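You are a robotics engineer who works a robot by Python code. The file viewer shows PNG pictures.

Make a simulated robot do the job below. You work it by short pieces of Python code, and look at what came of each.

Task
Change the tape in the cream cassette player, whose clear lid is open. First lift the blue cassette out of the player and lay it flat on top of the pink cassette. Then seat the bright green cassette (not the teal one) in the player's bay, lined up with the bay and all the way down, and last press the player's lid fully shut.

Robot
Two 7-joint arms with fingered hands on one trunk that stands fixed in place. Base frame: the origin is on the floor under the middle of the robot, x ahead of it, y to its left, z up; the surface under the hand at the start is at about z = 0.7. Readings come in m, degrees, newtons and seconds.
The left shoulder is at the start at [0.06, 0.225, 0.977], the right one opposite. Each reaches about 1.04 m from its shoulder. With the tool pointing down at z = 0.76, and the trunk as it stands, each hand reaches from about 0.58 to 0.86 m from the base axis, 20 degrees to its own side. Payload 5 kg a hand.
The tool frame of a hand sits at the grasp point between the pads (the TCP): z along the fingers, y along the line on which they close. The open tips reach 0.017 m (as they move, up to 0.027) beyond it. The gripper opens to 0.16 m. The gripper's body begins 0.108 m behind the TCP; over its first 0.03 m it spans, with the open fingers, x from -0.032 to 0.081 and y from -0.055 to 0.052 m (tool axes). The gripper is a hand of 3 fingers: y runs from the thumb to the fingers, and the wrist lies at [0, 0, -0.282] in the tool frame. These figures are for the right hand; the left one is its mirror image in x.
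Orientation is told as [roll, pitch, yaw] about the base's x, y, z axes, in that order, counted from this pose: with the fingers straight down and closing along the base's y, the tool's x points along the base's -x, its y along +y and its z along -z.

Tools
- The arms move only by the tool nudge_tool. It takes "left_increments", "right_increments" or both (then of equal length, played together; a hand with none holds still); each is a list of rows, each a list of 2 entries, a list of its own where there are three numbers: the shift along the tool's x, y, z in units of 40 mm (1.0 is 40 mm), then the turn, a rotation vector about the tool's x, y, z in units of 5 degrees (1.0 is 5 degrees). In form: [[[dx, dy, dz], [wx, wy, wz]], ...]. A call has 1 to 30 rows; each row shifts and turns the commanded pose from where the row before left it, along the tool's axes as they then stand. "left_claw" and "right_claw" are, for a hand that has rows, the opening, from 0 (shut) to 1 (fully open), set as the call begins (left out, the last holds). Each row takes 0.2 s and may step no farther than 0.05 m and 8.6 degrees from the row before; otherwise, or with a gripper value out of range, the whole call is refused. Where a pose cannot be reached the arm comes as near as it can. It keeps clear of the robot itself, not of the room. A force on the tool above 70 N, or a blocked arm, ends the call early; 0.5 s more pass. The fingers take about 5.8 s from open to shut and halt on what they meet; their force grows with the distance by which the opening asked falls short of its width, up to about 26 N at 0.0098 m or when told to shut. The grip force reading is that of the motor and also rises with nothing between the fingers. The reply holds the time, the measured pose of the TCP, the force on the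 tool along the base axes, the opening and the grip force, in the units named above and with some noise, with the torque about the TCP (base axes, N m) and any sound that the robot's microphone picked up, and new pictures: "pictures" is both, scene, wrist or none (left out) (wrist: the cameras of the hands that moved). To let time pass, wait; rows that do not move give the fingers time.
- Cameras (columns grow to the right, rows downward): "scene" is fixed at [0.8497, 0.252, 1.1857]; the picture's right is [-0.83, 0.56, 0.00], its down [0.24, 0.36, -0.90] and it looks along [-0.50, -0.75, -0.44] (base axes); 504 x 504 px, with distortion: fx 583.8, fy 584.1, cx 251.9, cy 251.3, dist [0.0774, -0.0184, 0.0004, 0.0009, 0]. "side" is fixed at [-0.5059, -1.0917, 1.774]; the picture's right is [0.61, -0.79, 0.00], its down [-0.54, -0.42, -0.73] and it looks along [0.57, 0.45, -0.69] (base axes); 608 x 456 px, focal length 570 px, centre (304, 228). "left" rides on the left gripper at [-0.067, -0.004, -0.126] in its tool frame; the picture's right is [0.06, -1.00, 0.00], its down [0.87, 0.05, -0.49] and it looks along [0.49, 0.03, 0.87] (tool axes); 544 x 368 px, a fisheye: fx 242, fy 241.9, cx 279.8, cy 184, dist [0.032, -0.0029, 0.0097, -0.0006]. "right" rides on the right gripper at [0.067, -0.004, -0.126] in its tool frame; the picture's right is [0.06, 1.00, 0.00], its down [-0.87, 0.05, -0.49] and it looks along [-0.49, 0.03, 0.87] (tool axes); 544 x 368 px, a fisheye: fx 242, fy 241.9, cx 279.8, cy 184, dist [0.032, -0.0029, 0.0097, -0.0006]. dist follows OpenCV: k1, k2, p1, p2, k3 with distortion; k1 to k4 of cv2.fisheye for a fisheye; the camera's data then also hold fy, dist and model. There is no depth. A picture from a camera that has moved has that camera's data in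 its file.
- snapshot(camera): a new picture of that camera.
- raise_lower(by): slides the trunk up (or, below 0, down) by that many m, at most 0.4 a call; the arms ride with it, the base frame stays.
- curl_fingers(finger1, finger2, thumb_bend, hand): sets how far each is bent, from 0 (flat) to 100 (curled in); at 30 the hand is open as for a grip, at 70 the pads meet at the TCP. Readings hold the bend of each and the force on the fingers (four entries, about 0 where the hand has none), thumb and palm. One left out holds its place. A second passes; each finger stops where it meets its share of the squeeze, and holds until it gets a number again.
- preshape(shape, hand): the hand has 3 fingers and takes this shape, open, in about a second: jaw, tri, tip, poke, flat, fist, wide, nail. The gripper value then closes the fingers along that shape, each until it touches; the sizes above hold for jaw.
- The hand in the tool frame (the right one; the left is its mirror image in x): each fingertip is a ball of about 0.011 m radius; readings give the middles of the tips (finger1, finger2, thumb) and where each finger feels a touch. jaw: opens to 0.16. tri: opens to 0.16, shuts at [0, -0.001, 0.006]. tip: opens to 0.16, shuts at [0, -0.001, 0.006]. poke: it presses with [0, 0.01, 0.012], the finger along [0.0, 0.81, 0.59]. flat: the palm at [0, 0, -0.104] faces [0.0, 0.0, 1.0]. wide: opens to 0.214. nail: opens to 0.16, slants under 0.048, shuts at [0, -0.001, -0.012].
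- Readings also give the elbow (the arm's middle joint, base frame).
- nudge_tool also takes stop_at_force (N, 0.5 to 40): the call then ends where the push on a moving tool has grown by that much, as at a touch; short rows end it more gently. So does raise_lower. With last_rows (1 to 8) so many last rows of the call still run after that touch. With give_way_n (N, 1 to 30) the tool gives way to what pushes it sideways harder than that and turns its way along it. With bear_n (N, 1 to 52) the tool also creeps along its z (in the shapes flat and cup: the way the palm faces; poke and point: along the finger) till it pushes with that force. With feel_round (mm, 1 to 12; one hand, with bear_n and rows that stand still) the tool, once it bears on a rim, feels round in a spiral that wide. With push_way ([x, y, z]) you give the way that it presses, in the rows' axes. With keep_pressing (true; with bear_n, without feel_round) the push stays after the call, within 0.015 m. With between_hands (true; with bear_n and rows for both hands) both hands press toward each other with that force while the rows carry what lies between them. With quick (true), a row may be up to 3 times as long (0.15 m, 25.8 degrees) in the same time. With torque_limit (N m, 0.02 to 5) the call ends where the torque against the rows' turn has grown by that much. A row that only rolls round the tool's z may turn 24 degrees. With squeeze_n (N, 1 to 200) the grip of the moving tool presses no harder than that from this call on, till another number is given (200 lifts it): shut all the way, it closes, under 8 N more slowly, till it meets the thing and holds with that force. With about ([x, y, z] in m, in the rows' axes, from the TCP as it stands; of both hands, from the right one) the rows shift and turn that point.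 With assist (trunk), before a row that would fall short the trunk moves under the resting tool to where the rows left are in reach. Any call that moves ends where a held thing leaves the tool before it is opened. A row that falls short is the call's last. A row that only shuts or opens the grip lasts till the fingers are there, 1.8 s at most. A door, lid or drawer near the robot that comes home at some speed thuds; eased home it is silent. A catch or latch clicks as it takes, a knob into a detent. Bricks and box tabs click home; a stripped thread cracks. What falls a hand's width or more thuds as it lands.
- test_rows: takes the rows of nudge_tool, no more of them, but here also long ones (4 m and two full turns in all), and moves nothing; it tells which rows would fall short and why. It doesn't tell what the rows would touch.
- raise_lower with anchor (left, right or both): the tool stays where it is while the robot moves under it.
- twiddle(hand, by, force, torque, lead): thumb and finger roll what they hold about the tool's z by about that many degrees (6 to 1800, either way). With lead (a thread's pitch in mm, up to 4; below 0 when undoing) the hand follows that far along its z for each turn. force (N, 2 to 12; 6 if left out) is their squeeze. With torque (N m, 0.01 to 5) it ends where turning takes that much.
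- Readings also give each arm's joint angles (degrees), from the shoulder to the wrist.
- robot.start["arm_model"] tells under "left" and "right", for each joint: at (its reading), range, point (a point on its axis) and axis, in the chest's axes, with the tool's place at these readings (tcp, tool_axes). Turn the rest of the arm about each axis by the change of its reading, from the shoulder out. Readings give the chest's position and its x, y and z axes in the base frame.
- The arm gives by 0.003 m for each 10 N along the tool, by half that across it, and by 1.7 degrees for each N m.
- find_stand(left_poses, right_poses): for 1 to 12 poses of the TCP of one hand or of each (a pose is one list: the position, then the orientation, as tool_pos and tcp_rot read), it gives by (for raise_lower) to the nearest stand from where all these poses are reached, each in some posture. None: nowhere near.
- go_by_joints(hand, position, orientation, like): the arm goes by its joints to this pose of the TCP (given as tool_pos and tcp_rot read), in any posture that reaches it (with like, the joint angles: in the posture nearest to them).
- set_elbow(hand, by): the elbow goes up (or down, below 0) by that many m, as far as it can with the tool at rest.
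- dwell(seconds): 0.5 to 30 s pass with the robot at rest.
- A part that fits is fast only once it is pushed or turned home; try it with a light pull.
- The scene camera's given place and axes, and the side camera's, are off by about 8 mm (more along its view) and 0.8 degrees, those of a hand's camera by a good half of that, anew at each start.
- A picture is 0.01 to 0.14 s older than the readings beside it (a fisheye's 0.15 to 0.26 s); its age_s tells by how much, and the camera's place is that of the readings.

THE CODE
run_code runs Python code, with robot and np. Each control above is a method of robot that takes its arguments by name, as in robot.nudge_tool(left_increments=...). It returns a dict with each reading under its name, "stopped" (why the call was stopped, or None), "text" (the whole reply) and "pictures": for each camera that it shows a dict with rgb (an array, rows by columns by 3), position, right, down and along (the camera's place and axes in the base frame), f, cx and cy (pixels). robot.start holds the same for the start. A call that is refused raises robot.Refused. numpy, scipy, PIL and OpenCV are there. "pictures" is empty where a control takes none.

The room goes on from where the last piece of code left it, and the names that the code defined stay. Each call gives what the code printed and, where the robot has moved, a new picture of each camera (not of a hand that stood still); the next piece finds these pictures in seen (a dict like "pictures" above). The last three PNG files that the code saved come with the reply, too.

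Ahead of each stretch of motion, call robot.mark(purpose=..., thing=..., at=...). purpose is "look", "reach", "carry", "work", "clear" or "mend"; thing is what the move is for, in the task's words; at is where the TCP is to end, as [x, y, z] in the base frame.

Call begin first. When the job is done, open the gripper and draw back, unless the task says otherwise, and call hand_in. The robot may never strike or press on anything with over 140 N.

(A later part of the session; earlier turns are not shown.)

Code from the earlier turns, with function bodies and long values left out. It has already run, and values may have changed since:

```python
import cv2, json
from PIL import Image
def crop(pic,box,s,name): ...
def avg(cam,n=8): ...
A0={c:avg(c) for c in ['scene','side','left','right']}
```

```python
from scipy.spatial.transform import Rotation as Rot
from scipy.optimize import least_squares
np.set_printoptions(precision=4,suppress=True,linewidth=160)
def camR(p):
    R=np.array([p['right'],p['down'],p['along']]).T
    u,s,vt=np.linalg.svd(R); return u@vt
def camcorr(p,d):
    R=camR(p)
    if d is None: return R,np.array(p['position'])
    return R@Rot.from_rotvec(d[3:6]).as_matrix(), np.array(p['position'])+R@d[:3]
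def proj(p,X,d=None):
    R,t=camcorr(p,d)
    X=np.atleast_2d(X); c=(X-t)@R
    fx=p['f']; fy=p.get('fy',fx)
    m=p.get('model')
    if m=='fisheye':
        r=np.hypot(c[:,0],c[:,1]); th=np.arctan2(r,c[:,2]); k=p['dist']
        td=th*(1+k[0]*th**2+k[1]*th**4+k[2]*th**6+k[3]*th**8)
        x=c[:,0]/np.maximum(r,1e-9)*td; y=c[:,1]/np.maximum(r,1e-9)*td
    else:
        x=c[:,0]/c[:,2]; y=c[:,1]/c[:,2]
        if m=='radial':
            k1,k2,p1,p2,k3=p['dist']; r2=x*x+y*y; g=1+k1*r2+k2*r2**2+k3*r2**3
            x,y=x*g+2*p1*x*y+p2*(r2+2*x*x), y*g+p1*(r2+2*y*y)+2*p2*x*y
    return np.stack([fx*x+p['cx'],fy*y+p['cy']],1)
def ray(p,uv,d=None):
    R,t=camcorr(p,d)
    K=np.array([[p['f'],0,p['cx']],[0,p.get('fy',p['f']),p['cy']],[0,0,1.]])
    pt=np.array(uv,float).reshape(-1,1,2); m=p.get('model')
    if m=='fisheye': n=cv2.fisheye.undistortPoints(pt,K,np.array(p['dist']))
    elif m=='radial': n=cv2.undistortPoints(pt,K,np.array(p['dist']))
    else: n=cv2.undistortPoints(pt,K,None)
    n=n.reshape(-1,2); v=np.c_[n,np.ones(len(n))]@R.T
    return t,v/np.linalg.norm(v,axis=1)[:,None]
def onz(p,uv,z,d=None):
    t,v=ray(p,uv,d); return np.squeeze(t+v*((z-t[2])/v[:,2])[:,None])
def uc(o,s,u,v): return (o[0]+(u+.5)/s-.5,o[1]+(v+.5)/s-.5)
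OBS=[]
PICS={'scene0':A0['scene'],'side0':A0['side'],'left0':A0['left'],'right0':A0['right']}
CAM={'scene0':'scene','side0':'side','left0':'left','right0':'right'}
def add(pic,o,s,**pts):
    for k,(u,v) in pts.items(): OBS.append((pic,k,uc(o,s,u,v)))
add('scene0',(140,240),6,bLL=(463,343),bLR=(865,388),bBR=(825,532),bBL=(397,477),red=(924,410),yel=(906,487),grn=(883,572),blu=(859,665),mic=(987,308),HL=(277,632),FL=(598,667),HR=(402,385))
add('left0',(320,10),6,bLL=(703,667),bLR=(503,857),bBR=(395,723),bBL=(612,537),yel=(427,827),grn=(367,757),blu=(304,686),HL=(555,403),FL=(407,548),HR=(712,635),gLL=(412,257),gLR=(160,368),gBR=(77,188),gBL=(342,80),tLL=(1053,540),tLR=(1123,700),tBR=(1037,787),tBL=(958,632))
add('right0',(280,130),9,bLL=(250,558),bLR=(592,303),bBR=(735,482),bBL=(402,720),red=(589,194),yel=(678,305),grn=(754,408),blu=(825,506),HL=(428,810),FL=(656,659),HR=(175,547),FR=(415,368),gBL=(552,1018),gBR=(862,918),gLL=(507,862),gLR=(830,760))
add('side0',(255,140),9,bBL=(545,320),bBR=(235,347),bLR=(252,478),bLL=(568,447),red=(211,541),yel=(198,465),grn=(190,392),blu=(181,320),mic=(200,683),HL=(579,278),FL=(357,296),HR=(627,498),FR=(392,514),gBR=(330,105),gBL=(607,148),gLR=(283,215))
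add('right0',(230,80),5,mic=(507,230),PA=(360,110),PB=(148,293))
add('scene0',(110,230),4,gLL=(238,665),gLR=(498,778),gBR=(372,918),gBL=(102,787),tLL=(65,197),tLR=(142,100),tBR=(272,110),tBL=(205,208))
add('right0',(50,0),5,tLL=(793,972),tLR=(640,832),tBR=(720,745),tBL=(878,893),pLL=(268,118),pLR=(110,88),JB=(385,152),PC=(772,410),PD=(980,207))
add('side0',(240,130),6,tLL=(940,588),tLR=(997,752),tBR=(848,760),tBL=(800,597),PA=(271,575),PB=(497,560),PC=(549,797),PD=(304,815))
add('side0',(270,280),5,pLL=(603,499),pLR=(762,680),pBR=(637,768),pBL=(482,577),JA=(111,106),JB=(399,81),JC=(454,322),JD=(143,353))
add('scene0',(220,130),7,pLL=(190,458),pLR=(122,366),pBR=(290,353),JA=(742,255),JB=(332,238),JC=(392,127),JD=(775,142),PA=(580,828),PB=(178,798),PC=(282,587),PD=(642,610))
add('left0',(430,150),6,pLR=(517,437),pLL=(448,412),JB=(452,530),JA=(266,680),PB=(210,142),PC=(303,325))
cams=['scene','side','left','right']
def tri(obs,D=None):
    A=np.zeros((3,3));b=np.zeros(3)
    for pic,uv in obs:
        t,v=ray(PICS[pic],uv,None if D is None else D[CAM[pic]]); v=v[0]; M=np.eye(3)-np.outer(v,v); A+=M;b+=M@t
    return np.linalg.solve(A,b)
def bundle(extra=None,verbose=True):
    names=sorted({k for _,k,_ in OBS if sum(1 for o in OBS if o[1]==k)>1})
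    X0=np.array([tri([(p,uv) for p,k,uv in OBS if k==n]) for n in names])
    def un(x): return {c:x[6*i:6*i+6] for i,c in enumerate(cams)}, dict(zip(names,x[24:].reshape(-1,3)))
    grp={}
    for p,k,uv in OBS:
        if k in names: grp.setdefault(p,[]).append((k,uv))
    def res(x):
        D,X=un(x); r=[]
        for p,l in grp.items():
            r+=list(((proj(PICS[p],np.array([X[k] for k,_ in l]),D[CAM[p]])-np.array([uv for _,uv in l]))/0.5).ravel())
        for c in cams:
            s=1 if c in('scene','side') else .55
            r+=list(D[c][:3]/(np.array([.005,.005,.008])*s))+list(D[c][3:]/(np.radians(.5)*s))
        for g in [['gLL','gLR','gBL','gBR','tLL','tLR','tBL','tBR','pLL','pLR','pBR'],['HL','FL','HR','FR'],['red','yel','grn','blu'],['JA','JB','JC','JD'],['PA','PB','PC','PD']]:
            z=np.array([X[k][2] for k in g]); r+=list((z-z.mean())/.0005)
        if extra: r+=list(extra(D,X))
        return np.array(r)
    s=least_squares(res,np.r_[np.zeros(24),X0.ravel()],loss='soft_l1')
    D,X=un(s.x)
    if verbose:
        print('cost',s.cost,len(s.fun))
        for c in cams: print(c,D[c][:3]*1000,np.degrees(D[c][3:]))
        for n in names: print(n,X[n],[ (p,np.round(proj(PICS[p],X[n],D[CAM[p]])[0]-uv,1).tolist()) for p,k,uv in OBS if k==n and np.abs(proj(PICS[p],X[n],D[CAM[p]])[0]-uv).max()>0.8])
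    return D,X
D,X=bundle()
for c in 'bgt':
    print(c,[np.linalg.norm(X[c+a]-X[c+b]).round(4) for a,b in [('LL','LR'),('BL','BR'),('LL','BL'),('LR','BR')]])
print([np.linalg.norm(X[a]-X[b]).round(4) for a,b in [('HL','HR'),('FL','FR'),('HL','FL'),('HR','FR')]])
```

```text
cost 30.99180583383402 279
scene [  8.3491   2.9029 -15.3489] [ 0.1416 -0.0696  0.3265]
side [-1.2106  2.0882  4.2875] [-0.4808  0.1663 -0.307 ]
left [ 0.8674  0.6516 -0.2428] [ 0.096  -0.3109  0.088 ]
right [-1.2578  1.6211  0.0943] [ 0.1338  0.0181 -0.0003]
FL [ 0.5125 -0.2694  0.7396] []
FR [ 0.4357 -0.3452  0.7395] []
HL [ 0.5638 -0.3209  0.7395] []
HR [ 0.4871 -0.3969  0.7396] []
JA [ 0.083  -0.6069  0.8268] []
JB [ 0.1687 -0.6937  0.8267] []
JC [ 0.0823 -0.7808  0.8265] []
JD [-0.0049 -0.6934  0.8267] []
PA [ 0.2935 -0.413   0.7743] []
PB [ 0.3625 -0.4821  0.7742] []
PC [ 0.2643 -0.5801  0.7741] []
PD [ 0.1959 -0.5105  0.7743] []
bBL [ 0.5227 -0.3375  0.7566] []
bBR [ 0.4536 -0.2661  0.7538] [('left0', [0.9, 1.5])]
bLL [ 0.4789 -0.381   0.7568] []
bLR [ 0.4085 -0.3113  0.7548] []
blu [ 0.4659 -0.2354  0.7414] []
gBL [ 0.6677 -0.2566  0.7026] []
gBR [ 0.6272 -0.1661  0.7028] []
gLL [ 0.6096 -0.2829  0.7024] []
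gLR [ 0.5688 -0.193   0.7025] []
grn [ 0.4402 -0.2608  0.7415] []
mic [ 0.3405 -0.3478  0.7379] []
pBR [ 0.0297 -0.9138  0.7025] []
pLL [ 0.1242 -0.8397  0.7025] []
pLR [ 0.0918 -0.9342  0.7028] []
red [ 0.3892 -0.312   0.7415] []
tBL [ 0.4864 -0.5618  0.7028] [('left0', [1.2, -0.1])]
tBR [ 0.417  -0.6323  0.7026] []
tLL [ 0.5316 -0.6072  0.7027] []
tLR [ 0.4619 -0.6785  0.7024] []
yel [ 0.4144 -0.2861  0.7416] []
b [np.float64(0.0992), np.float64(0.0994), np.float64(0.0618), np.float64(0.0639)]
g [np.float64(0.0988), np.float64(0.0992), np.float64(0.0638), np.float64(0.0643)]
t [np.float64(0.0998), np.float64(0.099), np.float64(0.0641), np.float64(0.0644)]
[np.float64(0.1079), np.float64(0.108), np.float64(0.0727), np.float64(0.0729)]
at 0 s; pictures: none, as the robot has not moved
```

```python
def ex(D,X):
    r=[]
    for c in 'bgt':
        for a,b,L in [('LL','LR',.1),('BL','BR',.1),('LL','BL',.064),('LR','BR',.064)]:
            r.append((np.linalg.norm(X[c+a]-X[c+b])-L)/.0007)
    return r
D,X=bundle(ex,False)
U=np.array([1,1,0])/2**.5; W=np.array([1,-1,0])/2**.5; Z=np.array([0,0,1.])
def T(p): p=np.array(p); return np.stack([p@U,p@W,p[...,2]],-1)
def B(u,w,z): return u*U+w*W+z*Z
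for k in X: print(k,X[k],T(X[k]))
zt=0.6905
print('wall foot',T(onz(A0['side'],[(333.5,26.5),(493,455),(420,260)],zt,D['side'])))
print('front edge',T(onz(A0['side'],[(234,30),(264,455)],zt,D['side'])))
crop(A0['scene'],(30,0,300,150),4,'a.png')
crop(A0['side'],(350,0,608,260),4,'b.png')
im=A0['scene']['rgb'][235:365,135:225].astype(float)
im=np.clip((im-im.mean((0,1)))*2+128,0,255).astype(np.uint8)
crop(im,(0,0,90,130),9,'c.png')
```

```text
FL [ 0.5132 -0.2693  0.7379] [0.1724 0.5533 0.7379]
FR [ 0.4361 -0.3454  0.7379] [0.0641 0.5526 0.7379]
HL [ 0.5647 -0.321   0.7379] [0.1723 0.6263 0.7379]
HR [ 0.4877 -0.3973  0.7379] [0.0639 0.6258 0.7379]
JA [ 0.082  -0.608   0.8256] [-0.3719  0.4879  0.8256]
JB [ 0.1681 -0.6951  0.8254] [-0.3727  0.6104  0.8254]
JC [ 0.0814 -0.7825  0.8253] [-0.4958  0.6109  0.8253]
JD [-0.0062 -0.6948  0.8254] [-0.4956  0.4869  0.8254]
PA [ 0.2933 -0.4134  0.7728] [-0.0849  0.4998  0.7728]
PB [ 0.3626 -0.4828  0.7728] [-0.085   0.5978  0.7728]
PC [ 0.264  -0.5811  0.7727] [-0.2242  0.5976  0.7727]
PD [ 0.1953 -0.5112  0.7729] [-0.2234  0.4996  0.7729]
bBL [ 0.5238 -0.3373  0.7552] [0.1319 0.6089 0.7552]
bBR [ 0.4539 -0.266   0.7523] [0.1329 0.5091 0.7523]
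bLL [ 0.4791 -0.3821  0.7551] [0.0686 0.609  0.7551]
bLR [ 0.4087 -0.3113  0.7532] [0.0689 0.5091 0.7532]
blu [ 0.4664 -0.2352  0.7398] [0.1635 0.4961 0.7398]
gBL [ 0.6691 -0.2567  0.7007] [0.2916 0.6546 0.7007]
gBR [ 0.6283 -0.1656  0.701 ] [0.3272 0.5614 0.701 ]
gLL [ 0.6108 -0.2832  0.7006] [0.2317 0.6321 0.7006]
gLR [ 0.5699 -0.1923  0.7008] [0.267  0.539  0.7008]
grn [ 0.4406 -0.2607  0.7399] [0.1272 0.4959 0.7399]
mic [ 0.3406 -0.348   0.7363] [-0.0053  0.4869  0.7363]
pBR [ 0.0286 -0.9159  0.7007] [-0.6274  0.6679  0.7007]
pLL [ 0.1234 -0.8415  0.7007] [-0.5078  0.6823  0.7007]
pLR [ 0.0909 -0.9364  0.701 ] [-0.5978  0.7264  0.701 ]
red [ 0.3894 -0.3121  0.7399] [0.0547 0.496  0.7399]
tBL [ 0.4872 -0.5627  0.701 ] [-0.0534  0.7424  0.701 ]
tBR [ 0.4173 -0.6339  0.7008] [-0.1532  0.7433  0.7008]
tLL [ 0.5324 -0.6083  0.7009] [-0.0537  0.8065  0.7009]
tLR [ 0.4623 -0.6797  0.7006] [-0.1537  0.8075  0.7006]
yel [ 0.4147 -0.2861  0.74  ] [0.0909 0.4955 0.74  ]
wall foot [[ 1.2248  0.8438  0.6905]
 [-0.6889  0.8443  0.6905]
 [-0.1688  0.8431  0.6905]]
front edge [[ 1.2386  0.4138  0.6905]
 [-0.6348  0.4036  0.6905]]
at 0 s; pictures: a.png, b.png, c.png
```

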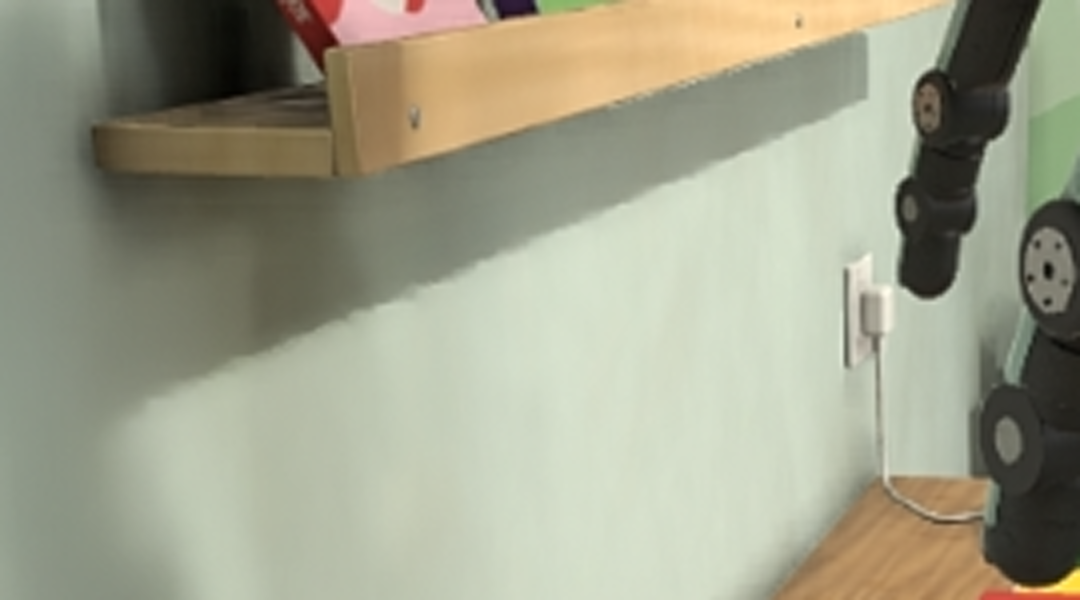

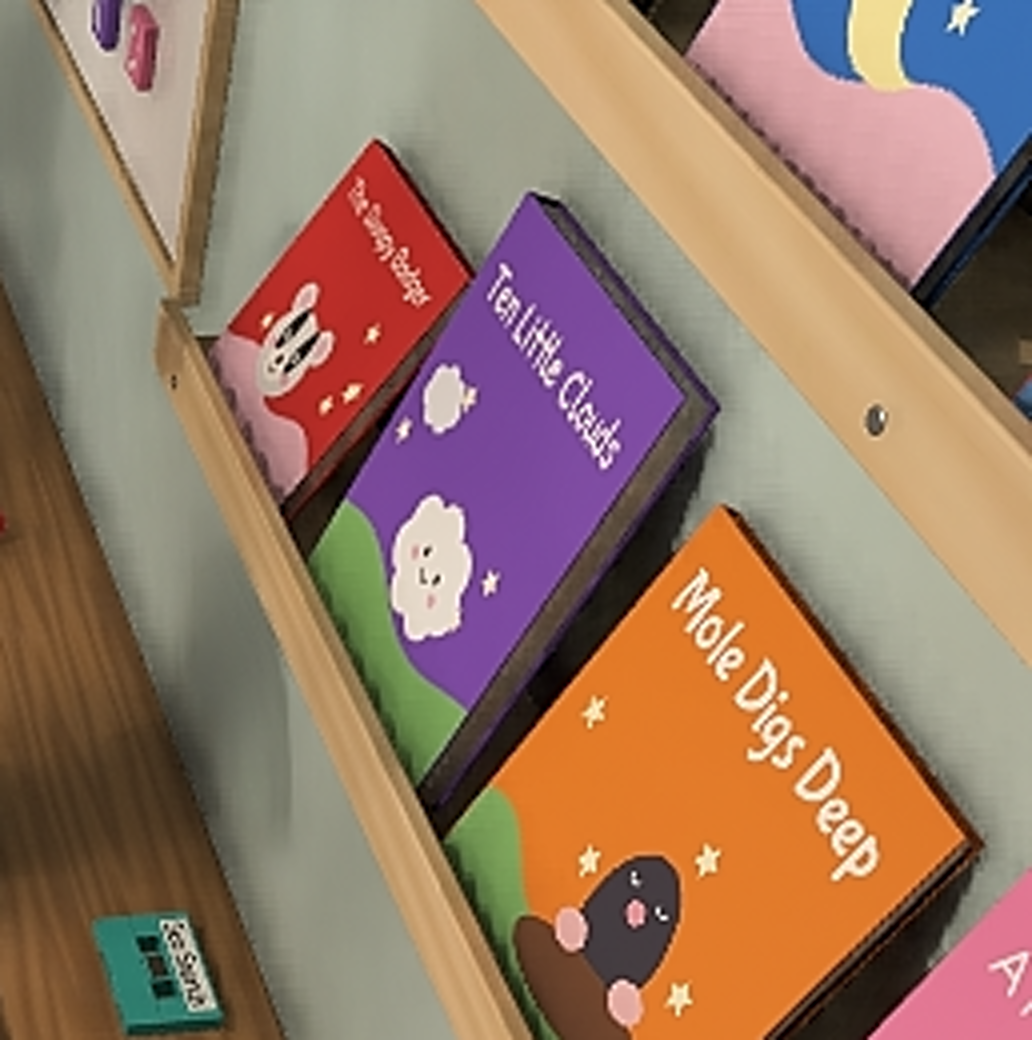

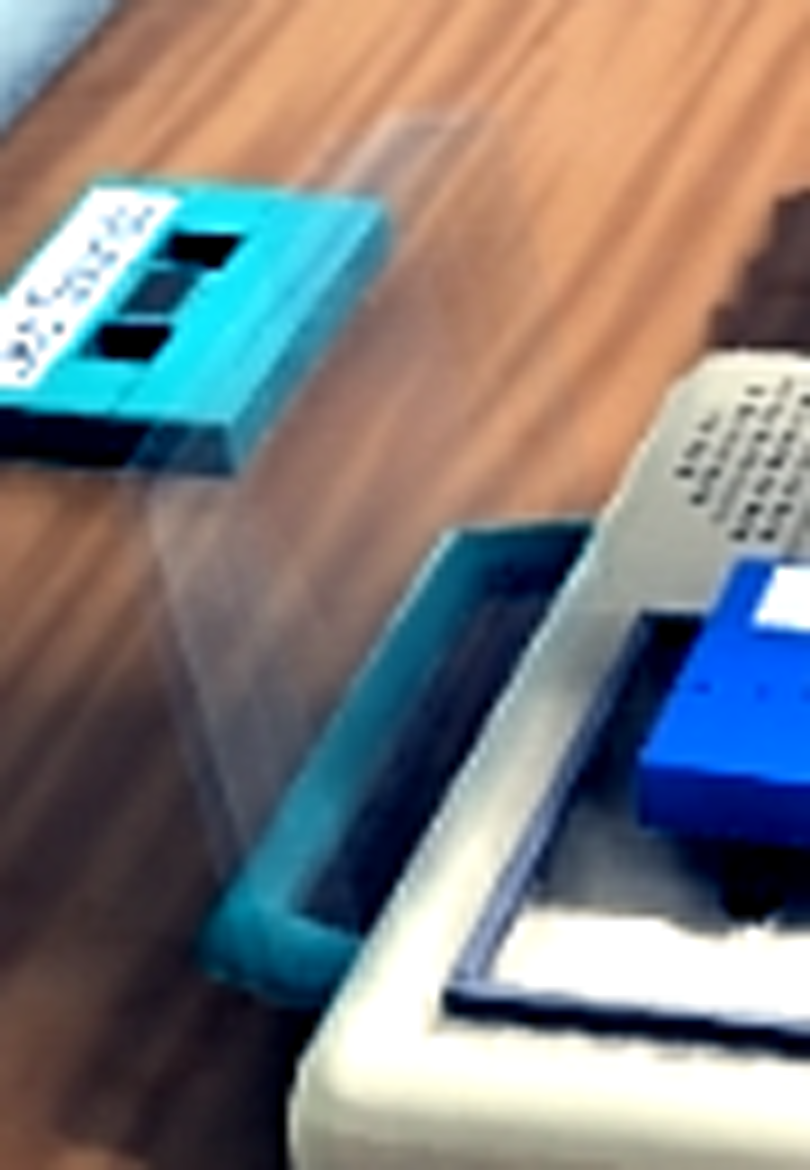

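```python
def onplane(p,uv,n,c,d=None):
    t,v=ray(p,uv,d); return np.squeeze(t+v*((c-t@n)/(v@n))[:,None])
print('screw',T(tri([('scene0',uc((30,0),4,415,117)),('side0',uc((350,0),4,174,381))],D)))
print('ledge top corner',T(tri([('scene0',uc((30,0),4,348,50)),('side0',uc((350,0),4,163,300))],D)))
print('ledge bottom corner',T(tri([('scene0',uc((30,0),4,357,176)),('side0',uc((350,0),4,155,360))],D)))
print('ledge at wall',T(onplane(A0['scene'],[uc((30,0),4,95,167)],W,.845,D['scene'])))
print('upper ledge', T(onplane(A0['side'],[uc((350,0),4,877,420)],W,.745,D['side'])))
for nm,uv,u in [('near top back',(125,468),.178),('near top front',(225,455),.178),('near hinge',(235,920),.178),('far top back',(390,113),.058),('far top front',(485,103),.058)]:
    print(nm,T(onplane(A0['scene'],[uc((135,235),9,*uv)],U,u,D['scene'])))
def enh(p,box,s,name,g=2.5):
    x0,y0,x1,y1=box
    im=p['rgb'][y0:y1,x0:x1].astype(float)
    im=np.clip((im-im.mean((0,1)))*g+128,0,255).astype(np.uint8)
    crop(im,(0,0,x1-x0,y1-y0),s,name)
enh(A0['left'],(400,50,490,140),11,'a.png',4)
enh(A0['right'],(270,185,350,265),12,'b.png',4)
enh(A0['side'],(315,140,365,210),14,'c.png',4)
print('crank',T(onz(A0['side'],[uc((270,280),5,378,522),uc((270,280),5,370,455)],.76,D['side'])))
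print('shaft',T(onplane(A0['side'],[uc((270,280),5,290,430)],U,-.4958,D['side'])))
print('toy',T(onz(A0['side'],[uc((270,280),5,578,765),uc((270,280),5,368,788)],.76,D['side'])),T(onz(A0['side'],[uc((270,280),5,143,848)],.72,D['side'])))
```

```text
screw [-0.0522  0.7504  1.1123]
ledge top corner [-0.0057  0.7528  1.1364]
ledge bottom corner [-0.0032  0.7532  1.0974]
ledge at wall [0.0038 0.845  1.0985]
upper ledge [-0.6641  0.745   1.4623]
near top back [0.178  0.6692 0.826 ]
near top front [0.178  0.6541 0.8297]
near hinge [0.178  0.6585 0.7508]
far top back [0.058  0.668  0.8262]
far top front [0.058  0.6518 0.8294]
crank [[-0.5421  0.5757  0.76  ]
 [-0.5115  0.5778  0.76  ]]
shaft [-0.4958  0.5473  0.7598]
toy [[-0.6517  0.6319  0.76  ]
 [-0.651   0.5524  0.76  ]] [-0.645  0.469  0.72 ]
at 0 s; pictures: a.png, b.png, c.png
```

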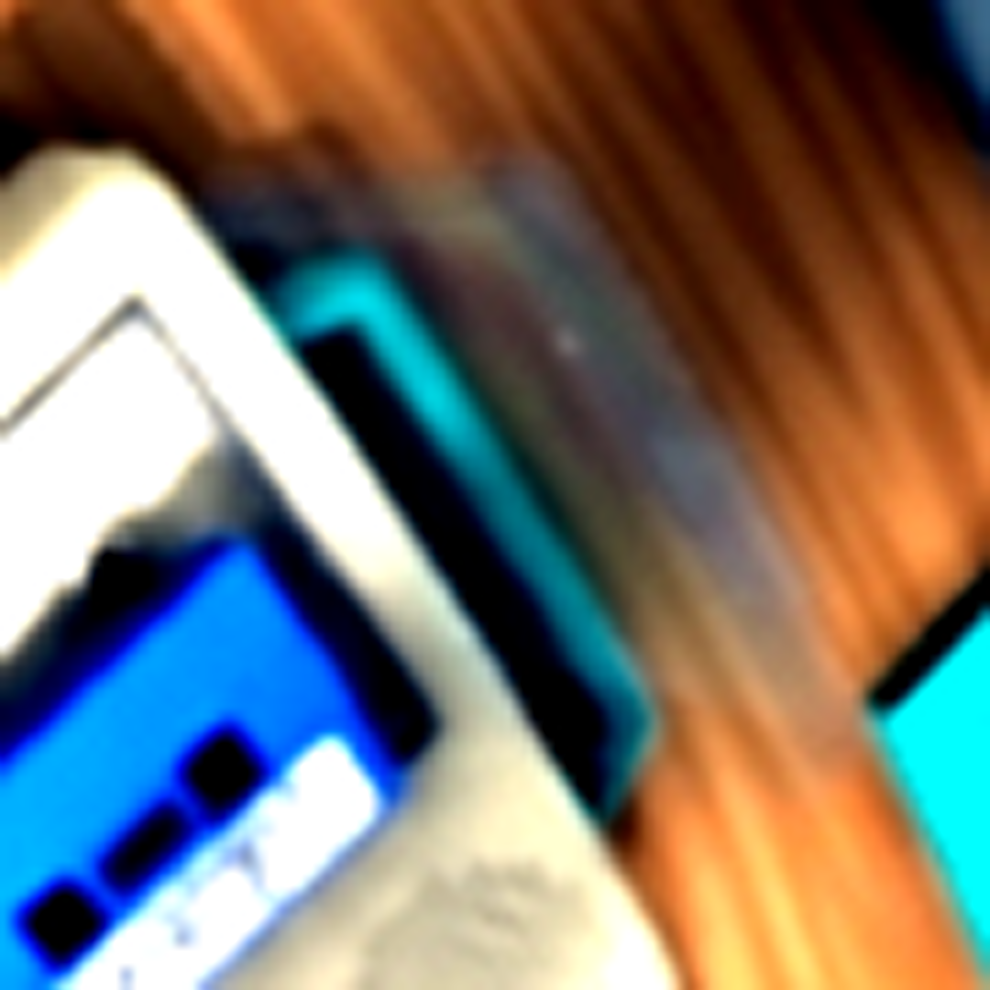

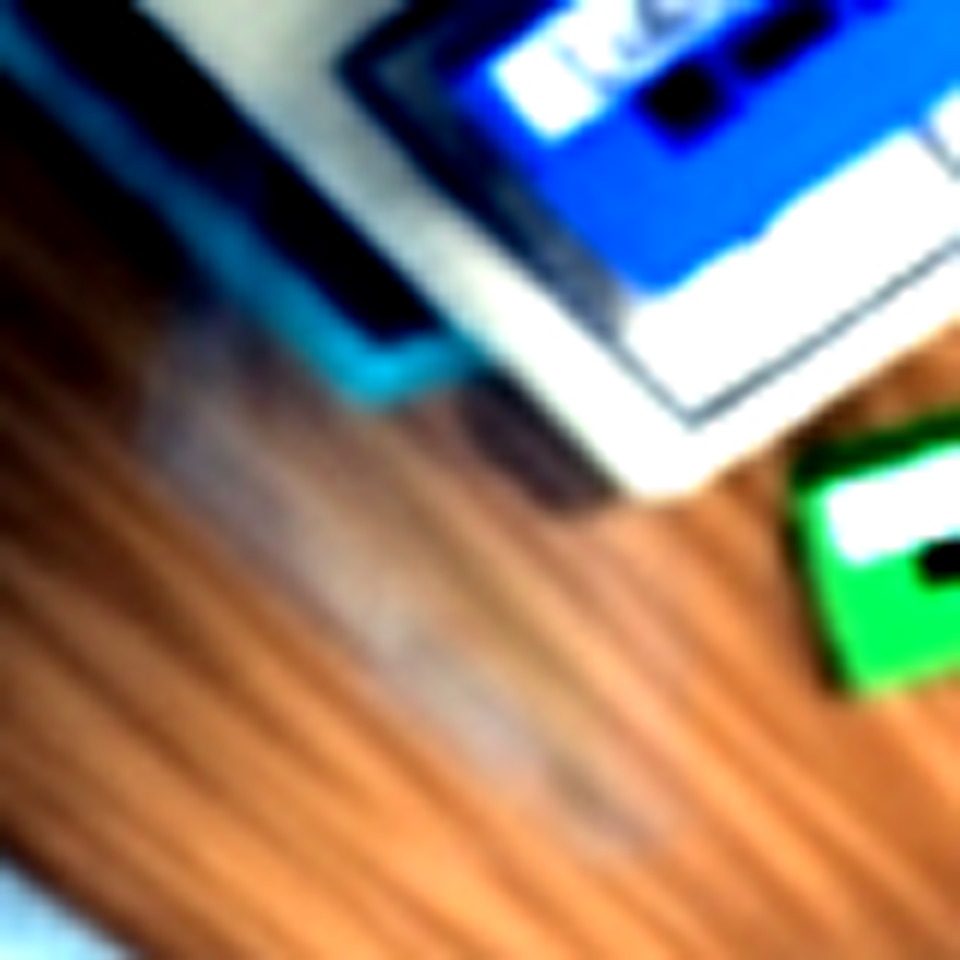

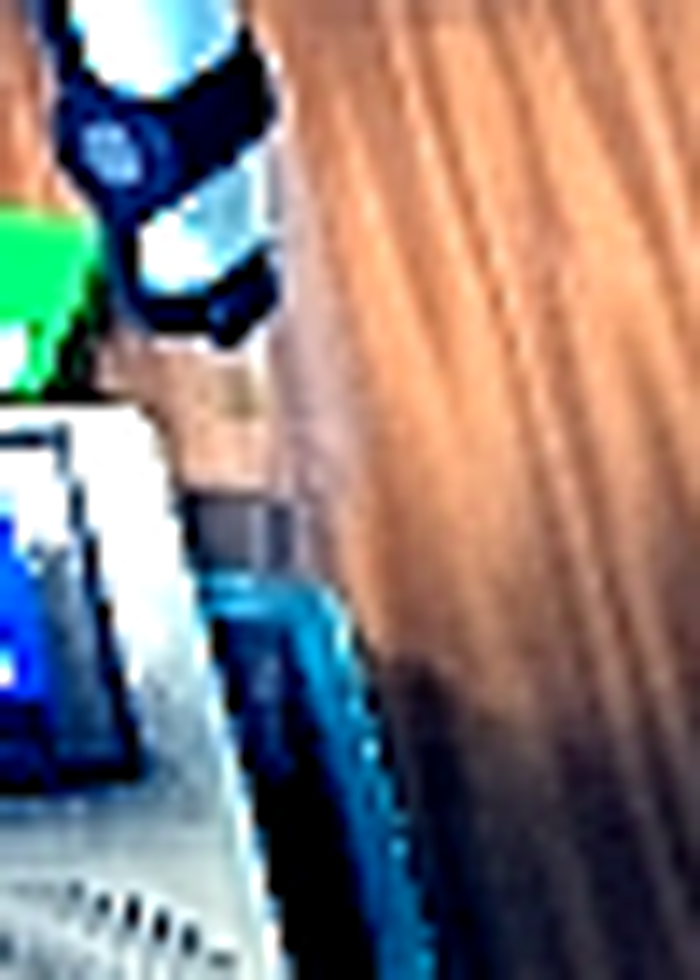

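```python
for nm,s_,l_,r_ in [('ntb',(125,468),(548,150),(620,865)),('ntf',(225,455),(482,172),(685,825)),('ftb',(390,113),(865,735),(140,435)),('ftf',(485,103),(815,770),(195,400))]:
    print(nm,T(tri([('scene0',uc((135,235),9,*s_)),('left0',uc((400,50),11,*l_)),('right0',uc((270,185),12,*r_))],D)))
print('near hinge back',T(tri([('scene0',uc((135,235),9,235,920)),('side0',uc((315,140),14,290,495)),('right0',uc((270,185),12,560,520))],D)))
R0=np.array([[-1,0,0],[0,1,0],[0,0,-1.]])
def rpy2R(r): return Rot.from_euler('xyz',r,degrees=True).as_matrix()@R0
def R2rpy(R): return Rot.from_matrix(R@R0.T).as_euler('xyz',degrees=True)
AM=robot.start['arm_model']
CH=np.array(robot.start['chest position']); CA=np.array(robot.start['chest axes']).T
def fk(h,q,dz=0):
    m=AM[h]; R=np.eye(3); t=np.zeros(3); pts=[]
    for i in range(7):
        p=np.array(m['point'][i]); a=np.array(m['axis'][i]); a=a/np.linalg.norm(a)
        pts.append(R@p+t)
        Ri=Rot.from_rotvec(a*np.radians(q[i]-m['at'][i])).as_matrix()
        t=R@(p-Ri@p)+t; R=R@Ri
    tcp=R@np.array(m['tcp'])+t; Rt=R@np.array(m['tool_axes']).T
    c=CH+[0,0,dz]
    return CA@tcp+c, CA@Rt, np.array(pts)@CA.T+c
for h in ['left','right']:
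    p,R,pts=fk(h,robot.start[h+'_joint angles']); print(p,R2rpy(R)); print(T(pts))
bc=np.mean([X['b'+k] for k in['LL','LR','BL','BR']],0); gc=np.mean([X['g'+k] for k in['LL','LR','BL','BR']],0)
pc=(X['pLL']+X['pBR'])/2; yc=np.mean([X[k] for k in['HL','HR','FL','FR']],0)
def ang(v): return np.degrees(np.arctan2(v[1],v[0]))
print('blue',bc,T(bc),ang(X['bLL']+X['bLR']-X['bBL']-X['bBR']),ang(X['bLR']+X['bBR']-X['bLL']-X['bBL']))
print('green',gc,T(gc),ang(X['gLL']+X['gLR']-X['gBL']-X['gBR']),ang(X['gLR']+X['gBR']-X['gLL']-X['gBL']))
print('pink',pc,T(pc),ang(X['pLR']-X['pBR']),ang(X['pLR']-X['pLL']))
print('bay',yc,T(yc))
print('spindle',T(onz(A0['scene'],[uc((140,240),6,470,578)],.735,D['scene'])),T(onz(A0['left'],[uc((320,10),6,540,545)],.735,D['left'])))
# holes of green
print(T(onz(A0['scene'],[uc((110,230),4,*a) for a in [(210,760),(240,730),(275,748),(245,780),(322,808),(352,781),(392,798),(360,832)]],.7007,D['scene'])))
```

```text
ntb [0.1816 0.6667 0.8269]
ntf [0.1834 0.6529 0.8278]
ftb [0.0529 0.6682 0.8221]
ftf [0.0532 0.6548 0.8235]
near hinge back [0.1635 0.6657 0.7365]
[ 0.5234 -0.0469  1.0685] [-0.6    -0.3294  0.1034]
[[ 0.1601 -0.0753  0.8166]
 [ 0.2015 -0.1167  0.977 ]
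 [ 0.2273 -0.0782  1.0883]
 [ 0.2894  0.0482  1.3346]
 [ 0.3099  0.1619  1.3656]
 [ 0.3379  0.4     1.3501]
 [ 0.3376  0.4009  1.2801]]
[ 0.2834 -0.437   1.0634] [-0.5733 -0.2913  0.0085]
[[-0.075   0.1599  0.8166]
 [-0.1164  0.2012  0.977 ]
 [-0.1568  0.1832  1.089 ]
 [-0.2402  0.1768  1.3603]
 [-0.2028  0.2885  1.3807]
 [-0.1076  0.5064  1.3452]
 [-0.1079  0.507   1.2752]]
blue [ 0.4664 -0.3242  0.7539] [0.1006 0.559  0.7539] -134.93987821247111 134.63888375985894
green [ 0.6195 -0.2244  0.7008] [0.2794 0.5968 0.7008] -155.48079605207752 114.17797009631752
pink [ 0.076  -0.8787  0.7007] [-0.5676  0.6751  0.7007] -18.220891479629262 -108.87576294442164
bay [ 0.5004 -0.3333  0.7379] [0.1182 0.5895 0.7379]
spindle [0.1395 0.5902 0.735 ] [0.1377 0.5919 0.735 ]
[[0.2753 0.6263 0.7007]
 [0.2611 0.6216 0.7007]
 [0.2669 0.6087 0.7007]
 [0.2816 0.6133 0.7007]
 [0.2887 0.5873 0.7007]
 [0.2763 0.5817 0.7007]
 [0.281  0.5682 0.7007]
 [0.296  0.5737 0.7007]]
at 0 s; pictures: none, as the robot has not moved
```

```python
from scipy.interpolate import CubicSpline, PchipInterpolator
from scipy.spatial.transform import Slerp
CMD={h:(np.array(robot.start[h+'_tool_pos']),rpy2R([0,0,0])) for h in['left','right']}
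LAST=robot.start
def Ry(psi): return rpy2R([0,0,psi])
def plan(start,wps,vmax=.036,wmax=7.0,nmin=3,ease=True,n=None):
    P=[start[0]]+[np.array(w[0],float) for w in wps]; Rs=[start[1]]+[w[1] for w in wps]
    c=[0]
    for i in range(1,len(P)):
        a=np.degrees(Rot.from_matrix(Rs[i-1].T@Rs[i]).magnitude())
        c.append(c[-1]+max(np.linalg.norm(P[i]-P[i-1])/vmax,a/wmax,1e-3))
    c=np.array(c); sp=PchipInterpolator(c,T(np.array(P))); sl=Slerp(c,Rot.from_matrix(np.array(Rs)))
    if n is None: n=max(nmin,int(np.ceil(c[-1]+(2.5 if ease else 0))))
    k=np.arange(n)+.5; v=np.minimum(1,np.minimum(k,n-k)/2.5) if ease else np.ones(n)
    s=np.minimum(np.cumsum(v)/v.sum()*c[-1],c[-1])
    return [(B(*sp(x)),sl(x).as_matrix()) for x in s]
def rows(start,poses):
    p,R=start; out=[]
    for q,S in poses:
        out.append([(R.T@(q-p)/.04).tolist(),(np.degrees(Rot.from_matrix(R.T@S).as_rotvec())/5).tolist()]); p,R=q,S
    return out
def meas(r,h): return np.array(r[h+'_tool_pos']),rpy2R(r[h+'_tcp_rot'])
def show(r,h):
    print('t',r['time_s'],'stopped',r['stopped'])
    print(' pos',r[h+'_tool_pos'],'T',T(np.array(r[h+'_tool_pos'])),'rot',r[h+'_tcp_rot'],'cmdT',T(CMD[h][0]),R2rpy(CMD[h][1]))
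    for k in ['contact_force','torque','gripper_width','grasp_force','finger forces','fingertips','joint angles','elbow']: print(' ',k,r[h+'_'+k])
    print(' chest',r['chest position'],r['chest axes'][2],{k:r[k] for k in r if k not in robot.start})
def go(h,poses,claw=None,**kw):
    global LAST
    a={h+'_increments':rows(CMD[h],poses)}
    if claw is not None: a[h+'_claw']=claw
    r=robot.nudge_tool(**a,**kw); LAST=r
    CMD[h]=poses[-1]
    show(r,h)
    if r['stopped'] or 'bear_n' in kw or 'give_way_n' in kw: CMD[h]=(meas(r,h)[0],poses[-1][1])
    return r
def ik(h,p,R,q0,dz=0):
    lo,hi=np.array(AM[h]['range']).T
    def f(q):
        a,b,_=fk(h,q,dz); return np.r_[(a-p)*1000,np.degrees(Rot.from_matrix(b.T@R).as_rotvec())*5,(q-q0)*.02]
    s=least_squares(f,np.clip(q0,lo+.1,hi-.1),bounds=(lo,hi)); return s.x,np.abs(s.fun[:6]).max()
seq=[(B(.1006,.561,.84),Ry(-45)),(B(.1006,.561,.767),Ry(-45)),(B(.08,.561,.87),Ry(-45)),(B(-.42,.61,.90),Ry(-100)),(B(-.5676,.675,.80),Ry(-108.5)),(B(-.5676,.675,.726),Ry(-108.5)),(B(-.5676,.66,.86),Ry(-108.5)),(B(-.42,.6,.9),Ry(-112)),(B(.1,.58,.9),Ry(-145)),(B(.2794,.5968,.80),Ry(-155.8)),(B(.2794,.5968,.716),Ry(-155.8)),(B(.26,.58,.80),Ry(-150)),(B(.118,.5895,.80),Ry(-45)),(B(.118,.5895,.763),Ry(-45))]
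print(robot.test_rows(right_increments=rows(CMD['right'],seq))['text'])
q=np.array(robot.start['right_joint angles']); st=CMD['right']
for w in seq:
    for p,R in plan(st,[w],ease=False): q,e=ik('right',p,R,q)
    st=w; pts=fk('right',q)[2]; print(T(w[0]),q.round(0),round(e,2),'elbow',T(pts[3]),'wrist',T(pts[5]))
print('thick',T(onplane(A0['scene'],[uc((110,230),4,372,946),uc((110,230),4,372,918)],U,.3272,D['scene'])),T(onplane(A0['scene'],[uc((140,240),6,*a) for a in [(397,477),(397,518),(825,532),(822,571)]],U,.1324,D['scene'])))
crop(A0['scene'],(240,0,504,220),4,'a.png')
```

```text
every row is in reach
right fingertips at the last pose, as now bent (base frame): [[0.552, -0.257, 0.755], [0.573, -0.278, 0.755], [0.434, -0.396, 0.758]]
[0.1006 0.561  0.84  ] [ 23.  13.  19. 120. -48.  58. -44.] 0.0 elbow [-0.1478  0.4059  1.3233] wrist [0.1007 0.561  1.1218]
[0.1006 0.561  0.767 ] [ 23.  21.  15. 124. -53.  47. -34.] 0.0 elbow [-0.1258  0.4461  1.2976] wrist [0.1007 0.561  1.0488]
[0.08  0.561 0.87 ] [ 24.   8.  19. 120. -46.  62. -50.] 0.0 elbow [-0.1645  0.38    1.3356] wrist [0.0801 0.561  1.1518]
[-0.42  0.61  0.9 ] [ 59.   3. -22.  99. -22.  69. -88.] 0.0 elbow [-0.2379  0.3453  1.3338] wrist [-0.42    0.6101  1.1818]
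[-0.5676  0.675   0.8   ] [ 75.  29. -22.  70.  -7.  73. -99.] 0.0 elbow [-0.3137  0.4631  1.2123] wrist [-0.5676  0.6751  1.0818]
[-0.5676  0.675   0.726 ] [ 76.  35. -21.  73.  -2.  64. -97.] 0.0 elbow [-0.3257  0.4799  1.1804] wrist [-0.5676  0.6751  1.0078]
[-0.5676  0.66    0.86  ] [  75.   24.  -23.   70.  -11.   80. -101.] 0.0 elbow [-0.3042  0.4426  1.2403] wrist [-0.5676  0.6601  1.1418]
[-0.42  0.6   0.9 ] [ 61.   1. -20. 101. -22.  68. -76.] 0.0 elbow [-0.237   0.3378  1.3371] wrist [-0.42    0.6001  1.1818]
[0.1  0.58 0.9 ] [ 27.  10.  24. 113. -48.  70.  48.] 0.0 elbow [-0.1608  0.39    1.3309] wrist [0.1001 0.5801 1.1818]
[0.2794 0.5968 0.8   ] [ 10.  38.  20.  95. -58.  68.  77.] 0.0 elbow [-0.0194  0.4898  1.2419] wrist [0.2795 0.5969 1.0818]
[0.2794 0.5968 0.716 ] [ 12.  45.  18.  97. -60.  58.  84.] 0.0 elbow [0.0019 0.5134 1.2037] wrist [0.2795 0.5969 0.9978]
[0.26 0.58 0.8 ] [ 12.  35.  22. 100. -58.  66.  74.] 0.0 elbow [-0.0363  0.4842  1.2533] wrist [0.2601 0.5801 1.0818]
[0.118  0.5895 0.8   ] [ 38.  24.  36. 116. -61.  61. -35.] 0.0 elbow [-0.1531  0.4684  1.2772] wrist [0.1181 0.5895 1.0818]
[0.118  0.5895 0.763 ] [ 38.  27.  34. 118. -65.  57. -30.] 0.0 elbow [-0.1458  0.4874  1.26  ] wrist [0.1181 0.5895 1.0448]
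thick [[0.3272 0.5618 0.6907]
 [0.3272 0.5614 0.701 ]] [[0.1324 0.6087 0.7557]
 [0.1324 0.6091 0.7445]
 [0.1324 0.5088 0.7527]
 [0.1324 0.5094 0.7422]]
at 0 s; pictures: scene, side, a.png
```

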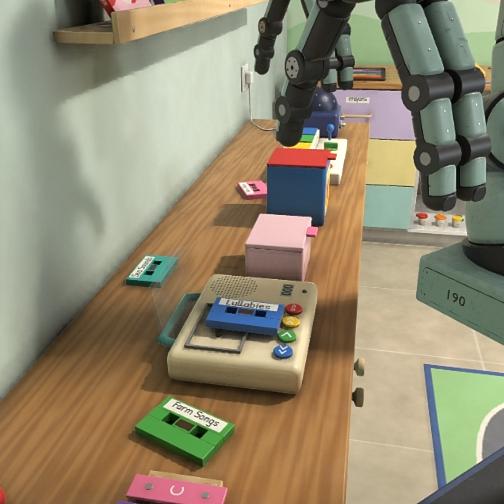

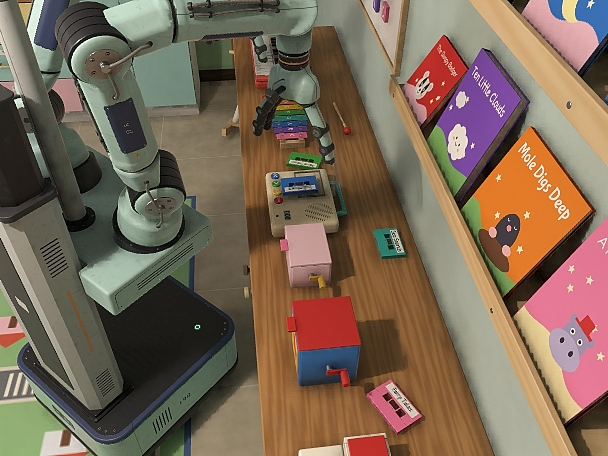

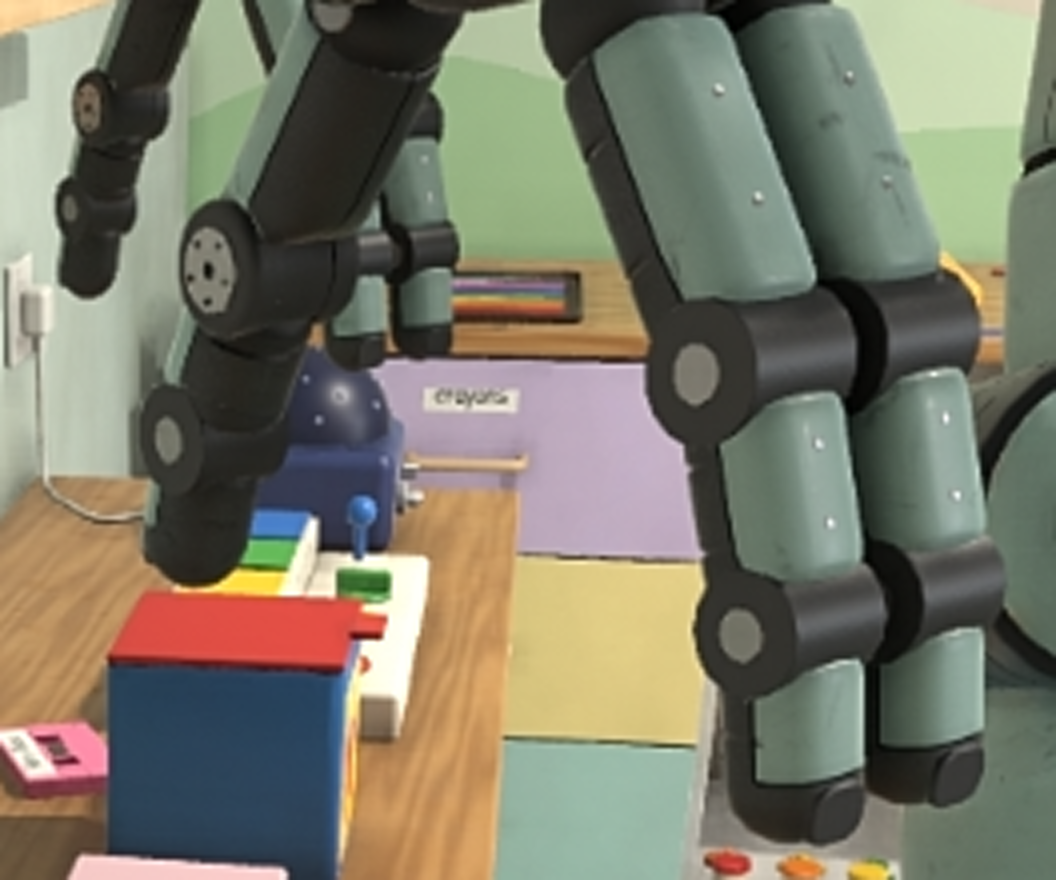

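```python
h='right'
tgt=B(.1006,.561,.825)
robot.mark(purpose='reach',thing='blue cassette',at=B(.1006,.561,.766).tolist())
ps=plan(CMD[h],[(B(.07,.555,.90),Ry(-40)),(tgt,Ry(-45))],vmax=.032)
print(len(ps))
r=go(h,ps,claw=.56)
A1={c:avg(c,6) for c in ['scene','side','left','right']}
crop(A1['right'],(120,20,440,280),4,'a.png')
```

```text
13
t 3.8 stopped None
 pos [0.4668, -0.3243, 0.8244] T [0.1008 0.5594 0.8244] rot [-0.1, 0.1, -45.1] cmdT [0.1006 0.561  0.825 ] [  0.   0. -45.]
  contact_force [0.3, -1.1, -0.4]
  torque [0.02, 0.0, 0.02]
  gripper_width 0.089
  grasp_force 0.1
  finger forces [0.0, 0.0, 0.0, 0.1, 0.0, 0.0]
  fingertips [[0.0157, 0.0548, 0.0062], [-0.0144, 0.0553, 0.0058], [-0.0002, -0.0557, 0.0056]]
  joint angles [23.4, 13.7, 20.5, 123.2, -50.0, 56.1, -38.6]
  elbow [0.1846, -0.3926, 1.3199]
 chest [0.0065, -0.0095, 0.9798] [0.0068, -0.0099, 0.9999] {"right joints allow a turn about the tool's z of": [220.0, -140.0]}
at 4 s; pictures: scene, right, side, a.png
```

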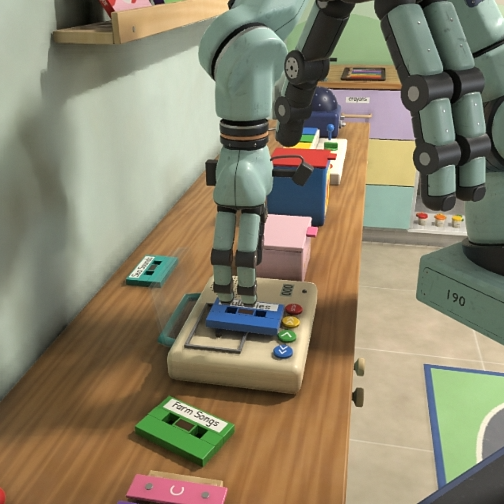

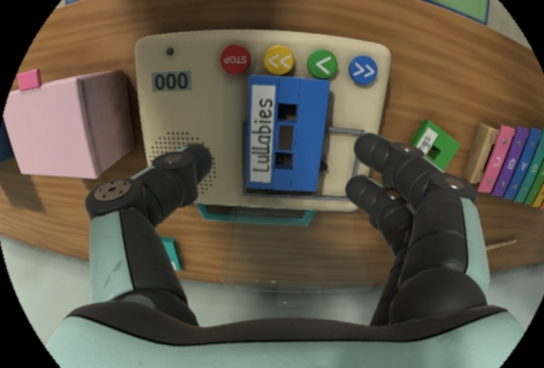

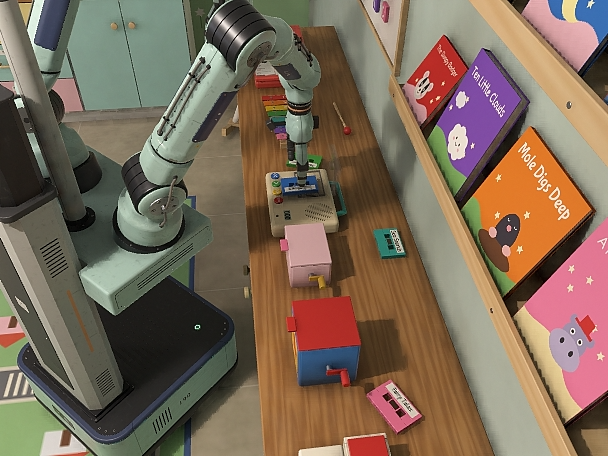

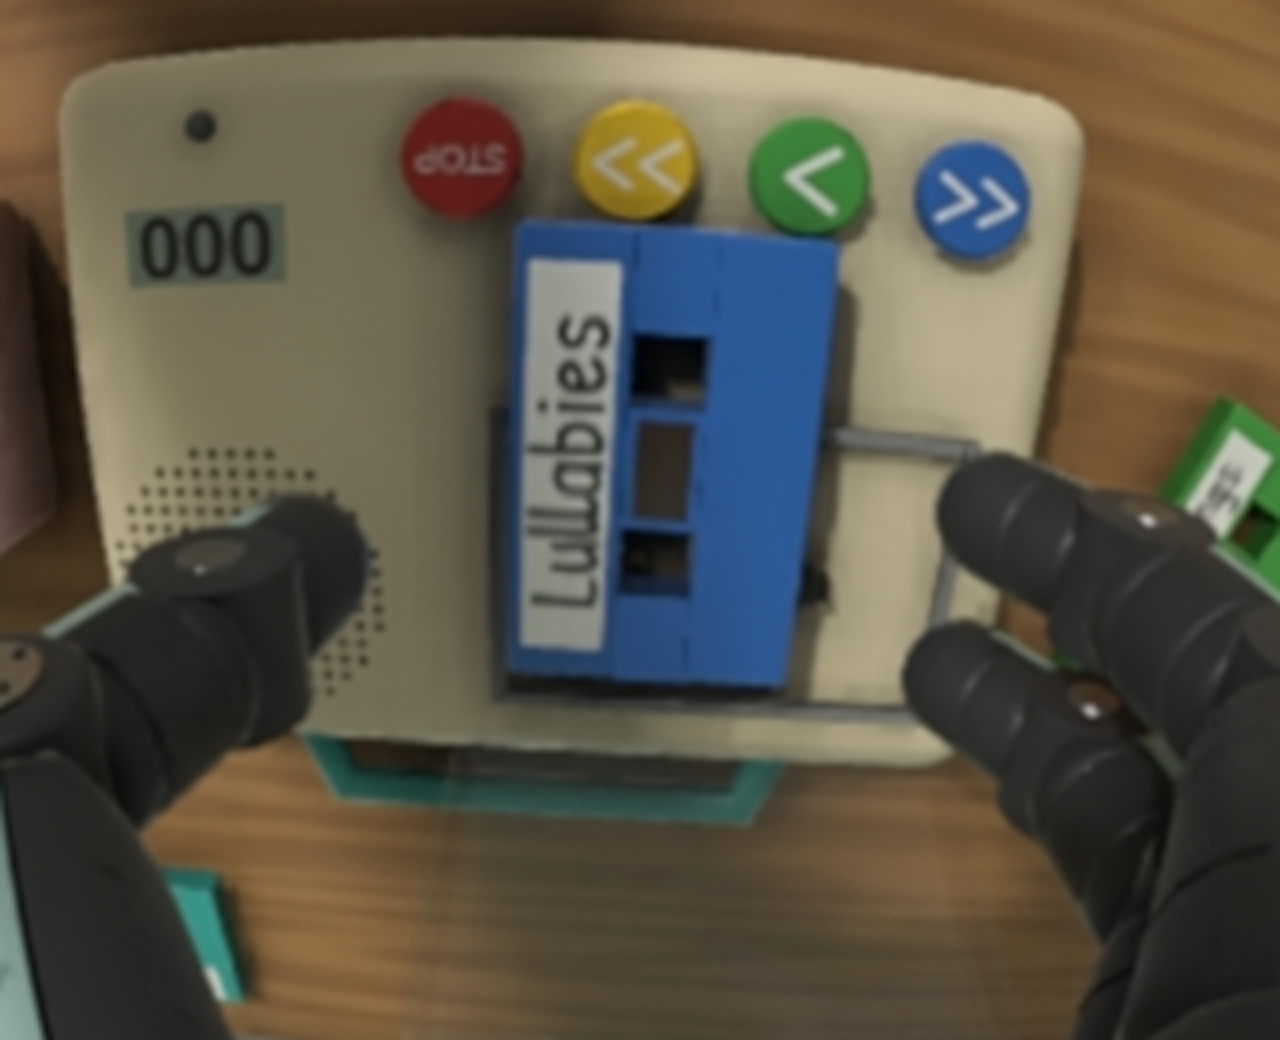

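```python
PICS['right1']=A1['right'];CAM['right1']='right'
pts=dict(bLR=(517,222),bBR=(838,241),bBL=(785,686),bLL=(506,670),red=(461,157),yel=(635,159),grn=(810,175),blu=(973,200),mic=(200,126),FR=(497,416),HR=(498,694),FL=(970,451))
for k,v in pts.items(): print(k,proj(A1['right'],X[k],D['right'])[0]-uc((120,20),4,*v))
add('right1',(120,20),4,**pts)
D,X=bundle(ex,False)
for c in cams: print(c,D[c][:3]*1000,np.degrees(D[c][3:]))
for k in X: print(k,T(X[k]))
def overlay(p,d,box,s,name,polys=(),balls=(),gain=1):
    x0,y0,x1,y1=box
    c=cv2.resize(np.clip(p['rgb'][y0:y1,x0:x1].astype(float)*gain,0,255).astype(np.uint8),None,fx=s,fy=s,interpolation=cv2.INTER_CUBIC).copy()
    def dr(P,col):
        uv=(proj(p,P,d)-[x0,y0]+.5)*s-.5
        cv2.polylines(c,[np.round(uv*16).astype(np.int32)],False,col,1,cv2.LINE_AA,4)
    for P in polys:
        P=np.array(P); dr(np.vstack([np.linspace(P[i],P[(i+1)%len(P)],12) for i in range(len(P))]),(255,255,0))
    t=camcorr(p,d)[1]
    for b in balls:
        v=b-t; v/=np.linalg.norm(v); e1=np.cross(v,[.3,.2,1]); e1/=np.linalg.norm(e1); e2=np.cross(v,e1); a=np.linspace(0,2*np.pi,40)
        dr(b+.011*(np.outer(np.cos(a),e1)+np.outer(np.sin(a),e2)),(255,0,255))
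    Image.fromarray(c).save(name)
def tips(r,h):
    p,R=meas(r,h); return p+np.array(r[h+'_fingertips'])@R.T
bl=[X['b'+k] for k in['LL','LR','BR','BL']]; by=[X[k] for k in['HL','HR','FR','FL']]
overlay(A1['right'],D['right'],(140,20,420,240),4,'a.png',[bl,by],tips(r,h),1.5)
overlay(A1['scene'],D['scene'],(170,100,504,370),4,'b.png',[bl,by],list(tips(r,h))+list(tips(r,'left')),1.3)
overlay(A1['side'],D['side'],(260,130,360,230),9,'c.png',[bl,by],list(tips(r,h)),1.5)
```

```text
bLR [-1.6407  4.4126]
bBR [-2.3461  5.0021]
bBL [-3.8837  1.4796]
bLL [-0.6313  1.8338]
red [-1.8138  3.8986]
yel [-2.2609  4.24  ]
grn [-2.974   4.2426]
blu [-2.9118  3.636 ]
mic [-0.6356  3.652 ]
FR [-0.7827  2.1743]
HR [-0.9395  1.1677]
FL [-3.3924  2.5475]
scene [  7.3837   2.4605 -19.3473] [ 0.0573 -0.1562  0.3096]
side [-0.3822  0.1036 10.6264] [-0.4231  0.1812 -0.4246]
left [-0.5849 -0.7858 -2.6784] [ 0.2    -0.3371 -0.0263]
right [-0.3833  4.998   2.8849] [ 0.084   0.0997 -0.0474]
FL [0.176  0.5543 0.7405]
FR [0.0673 0.5544 0.7405]
HL [0.1757 0.6269 0.7404]
HR [0.0676 0.6269 0.7405]
JA [-0.3659  0.4899  0.8272]
JB [-0.3661  0.6118  0.8271]
JC [-0.4887  0.6124  0.8269]
JD [-0.4889  0.4891  0.8271]
PA [-0.0805  0.5014  0.7749]
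PB [-0.0804  0.5989  0.7749]
PC [-0.2186  0.5989  0.7748]
PD [-0.218   0.5015  0.775 ]
bBL [0.1361 0.6097 0.7581]
bBR [0.1359 0.5098 0.7544]
bLL [0.0721 0.61   0.7573]
bLR [0.0723 0.5103 0.7553]
blu [0.1666 0.4973 0.7421]
gBL [0.2945 0.6552 0.7032]
gBR [0.3299 0.5621 0.7035]
gLL [0.2346 0.6328 0.703 ]
gLR [0.2697 0.5398 0.7032]
grn [0.1307 0.497  0.7422]
mic [-0.0012  0.4887  0.7385]
pBR [-0.6194  0.6694  0.7031]
pLL [-0.5003  0.6836  0.7031]
pLR [-0.5896  0.7276  0.7033]
red [0.0585 0.4975 0.7422]
tBL [-0.0482  0.7426  0.7035]
tBR [-0.1479  0.7437  0.7032]
tLL [-0.0485  0.8067  0.7034]
tLR [-0.1485  0.8078  0.7031]
yel [0.0945 0.4968 0.7424]
at 4 s; pictures: a.png, b.png, c.png
```

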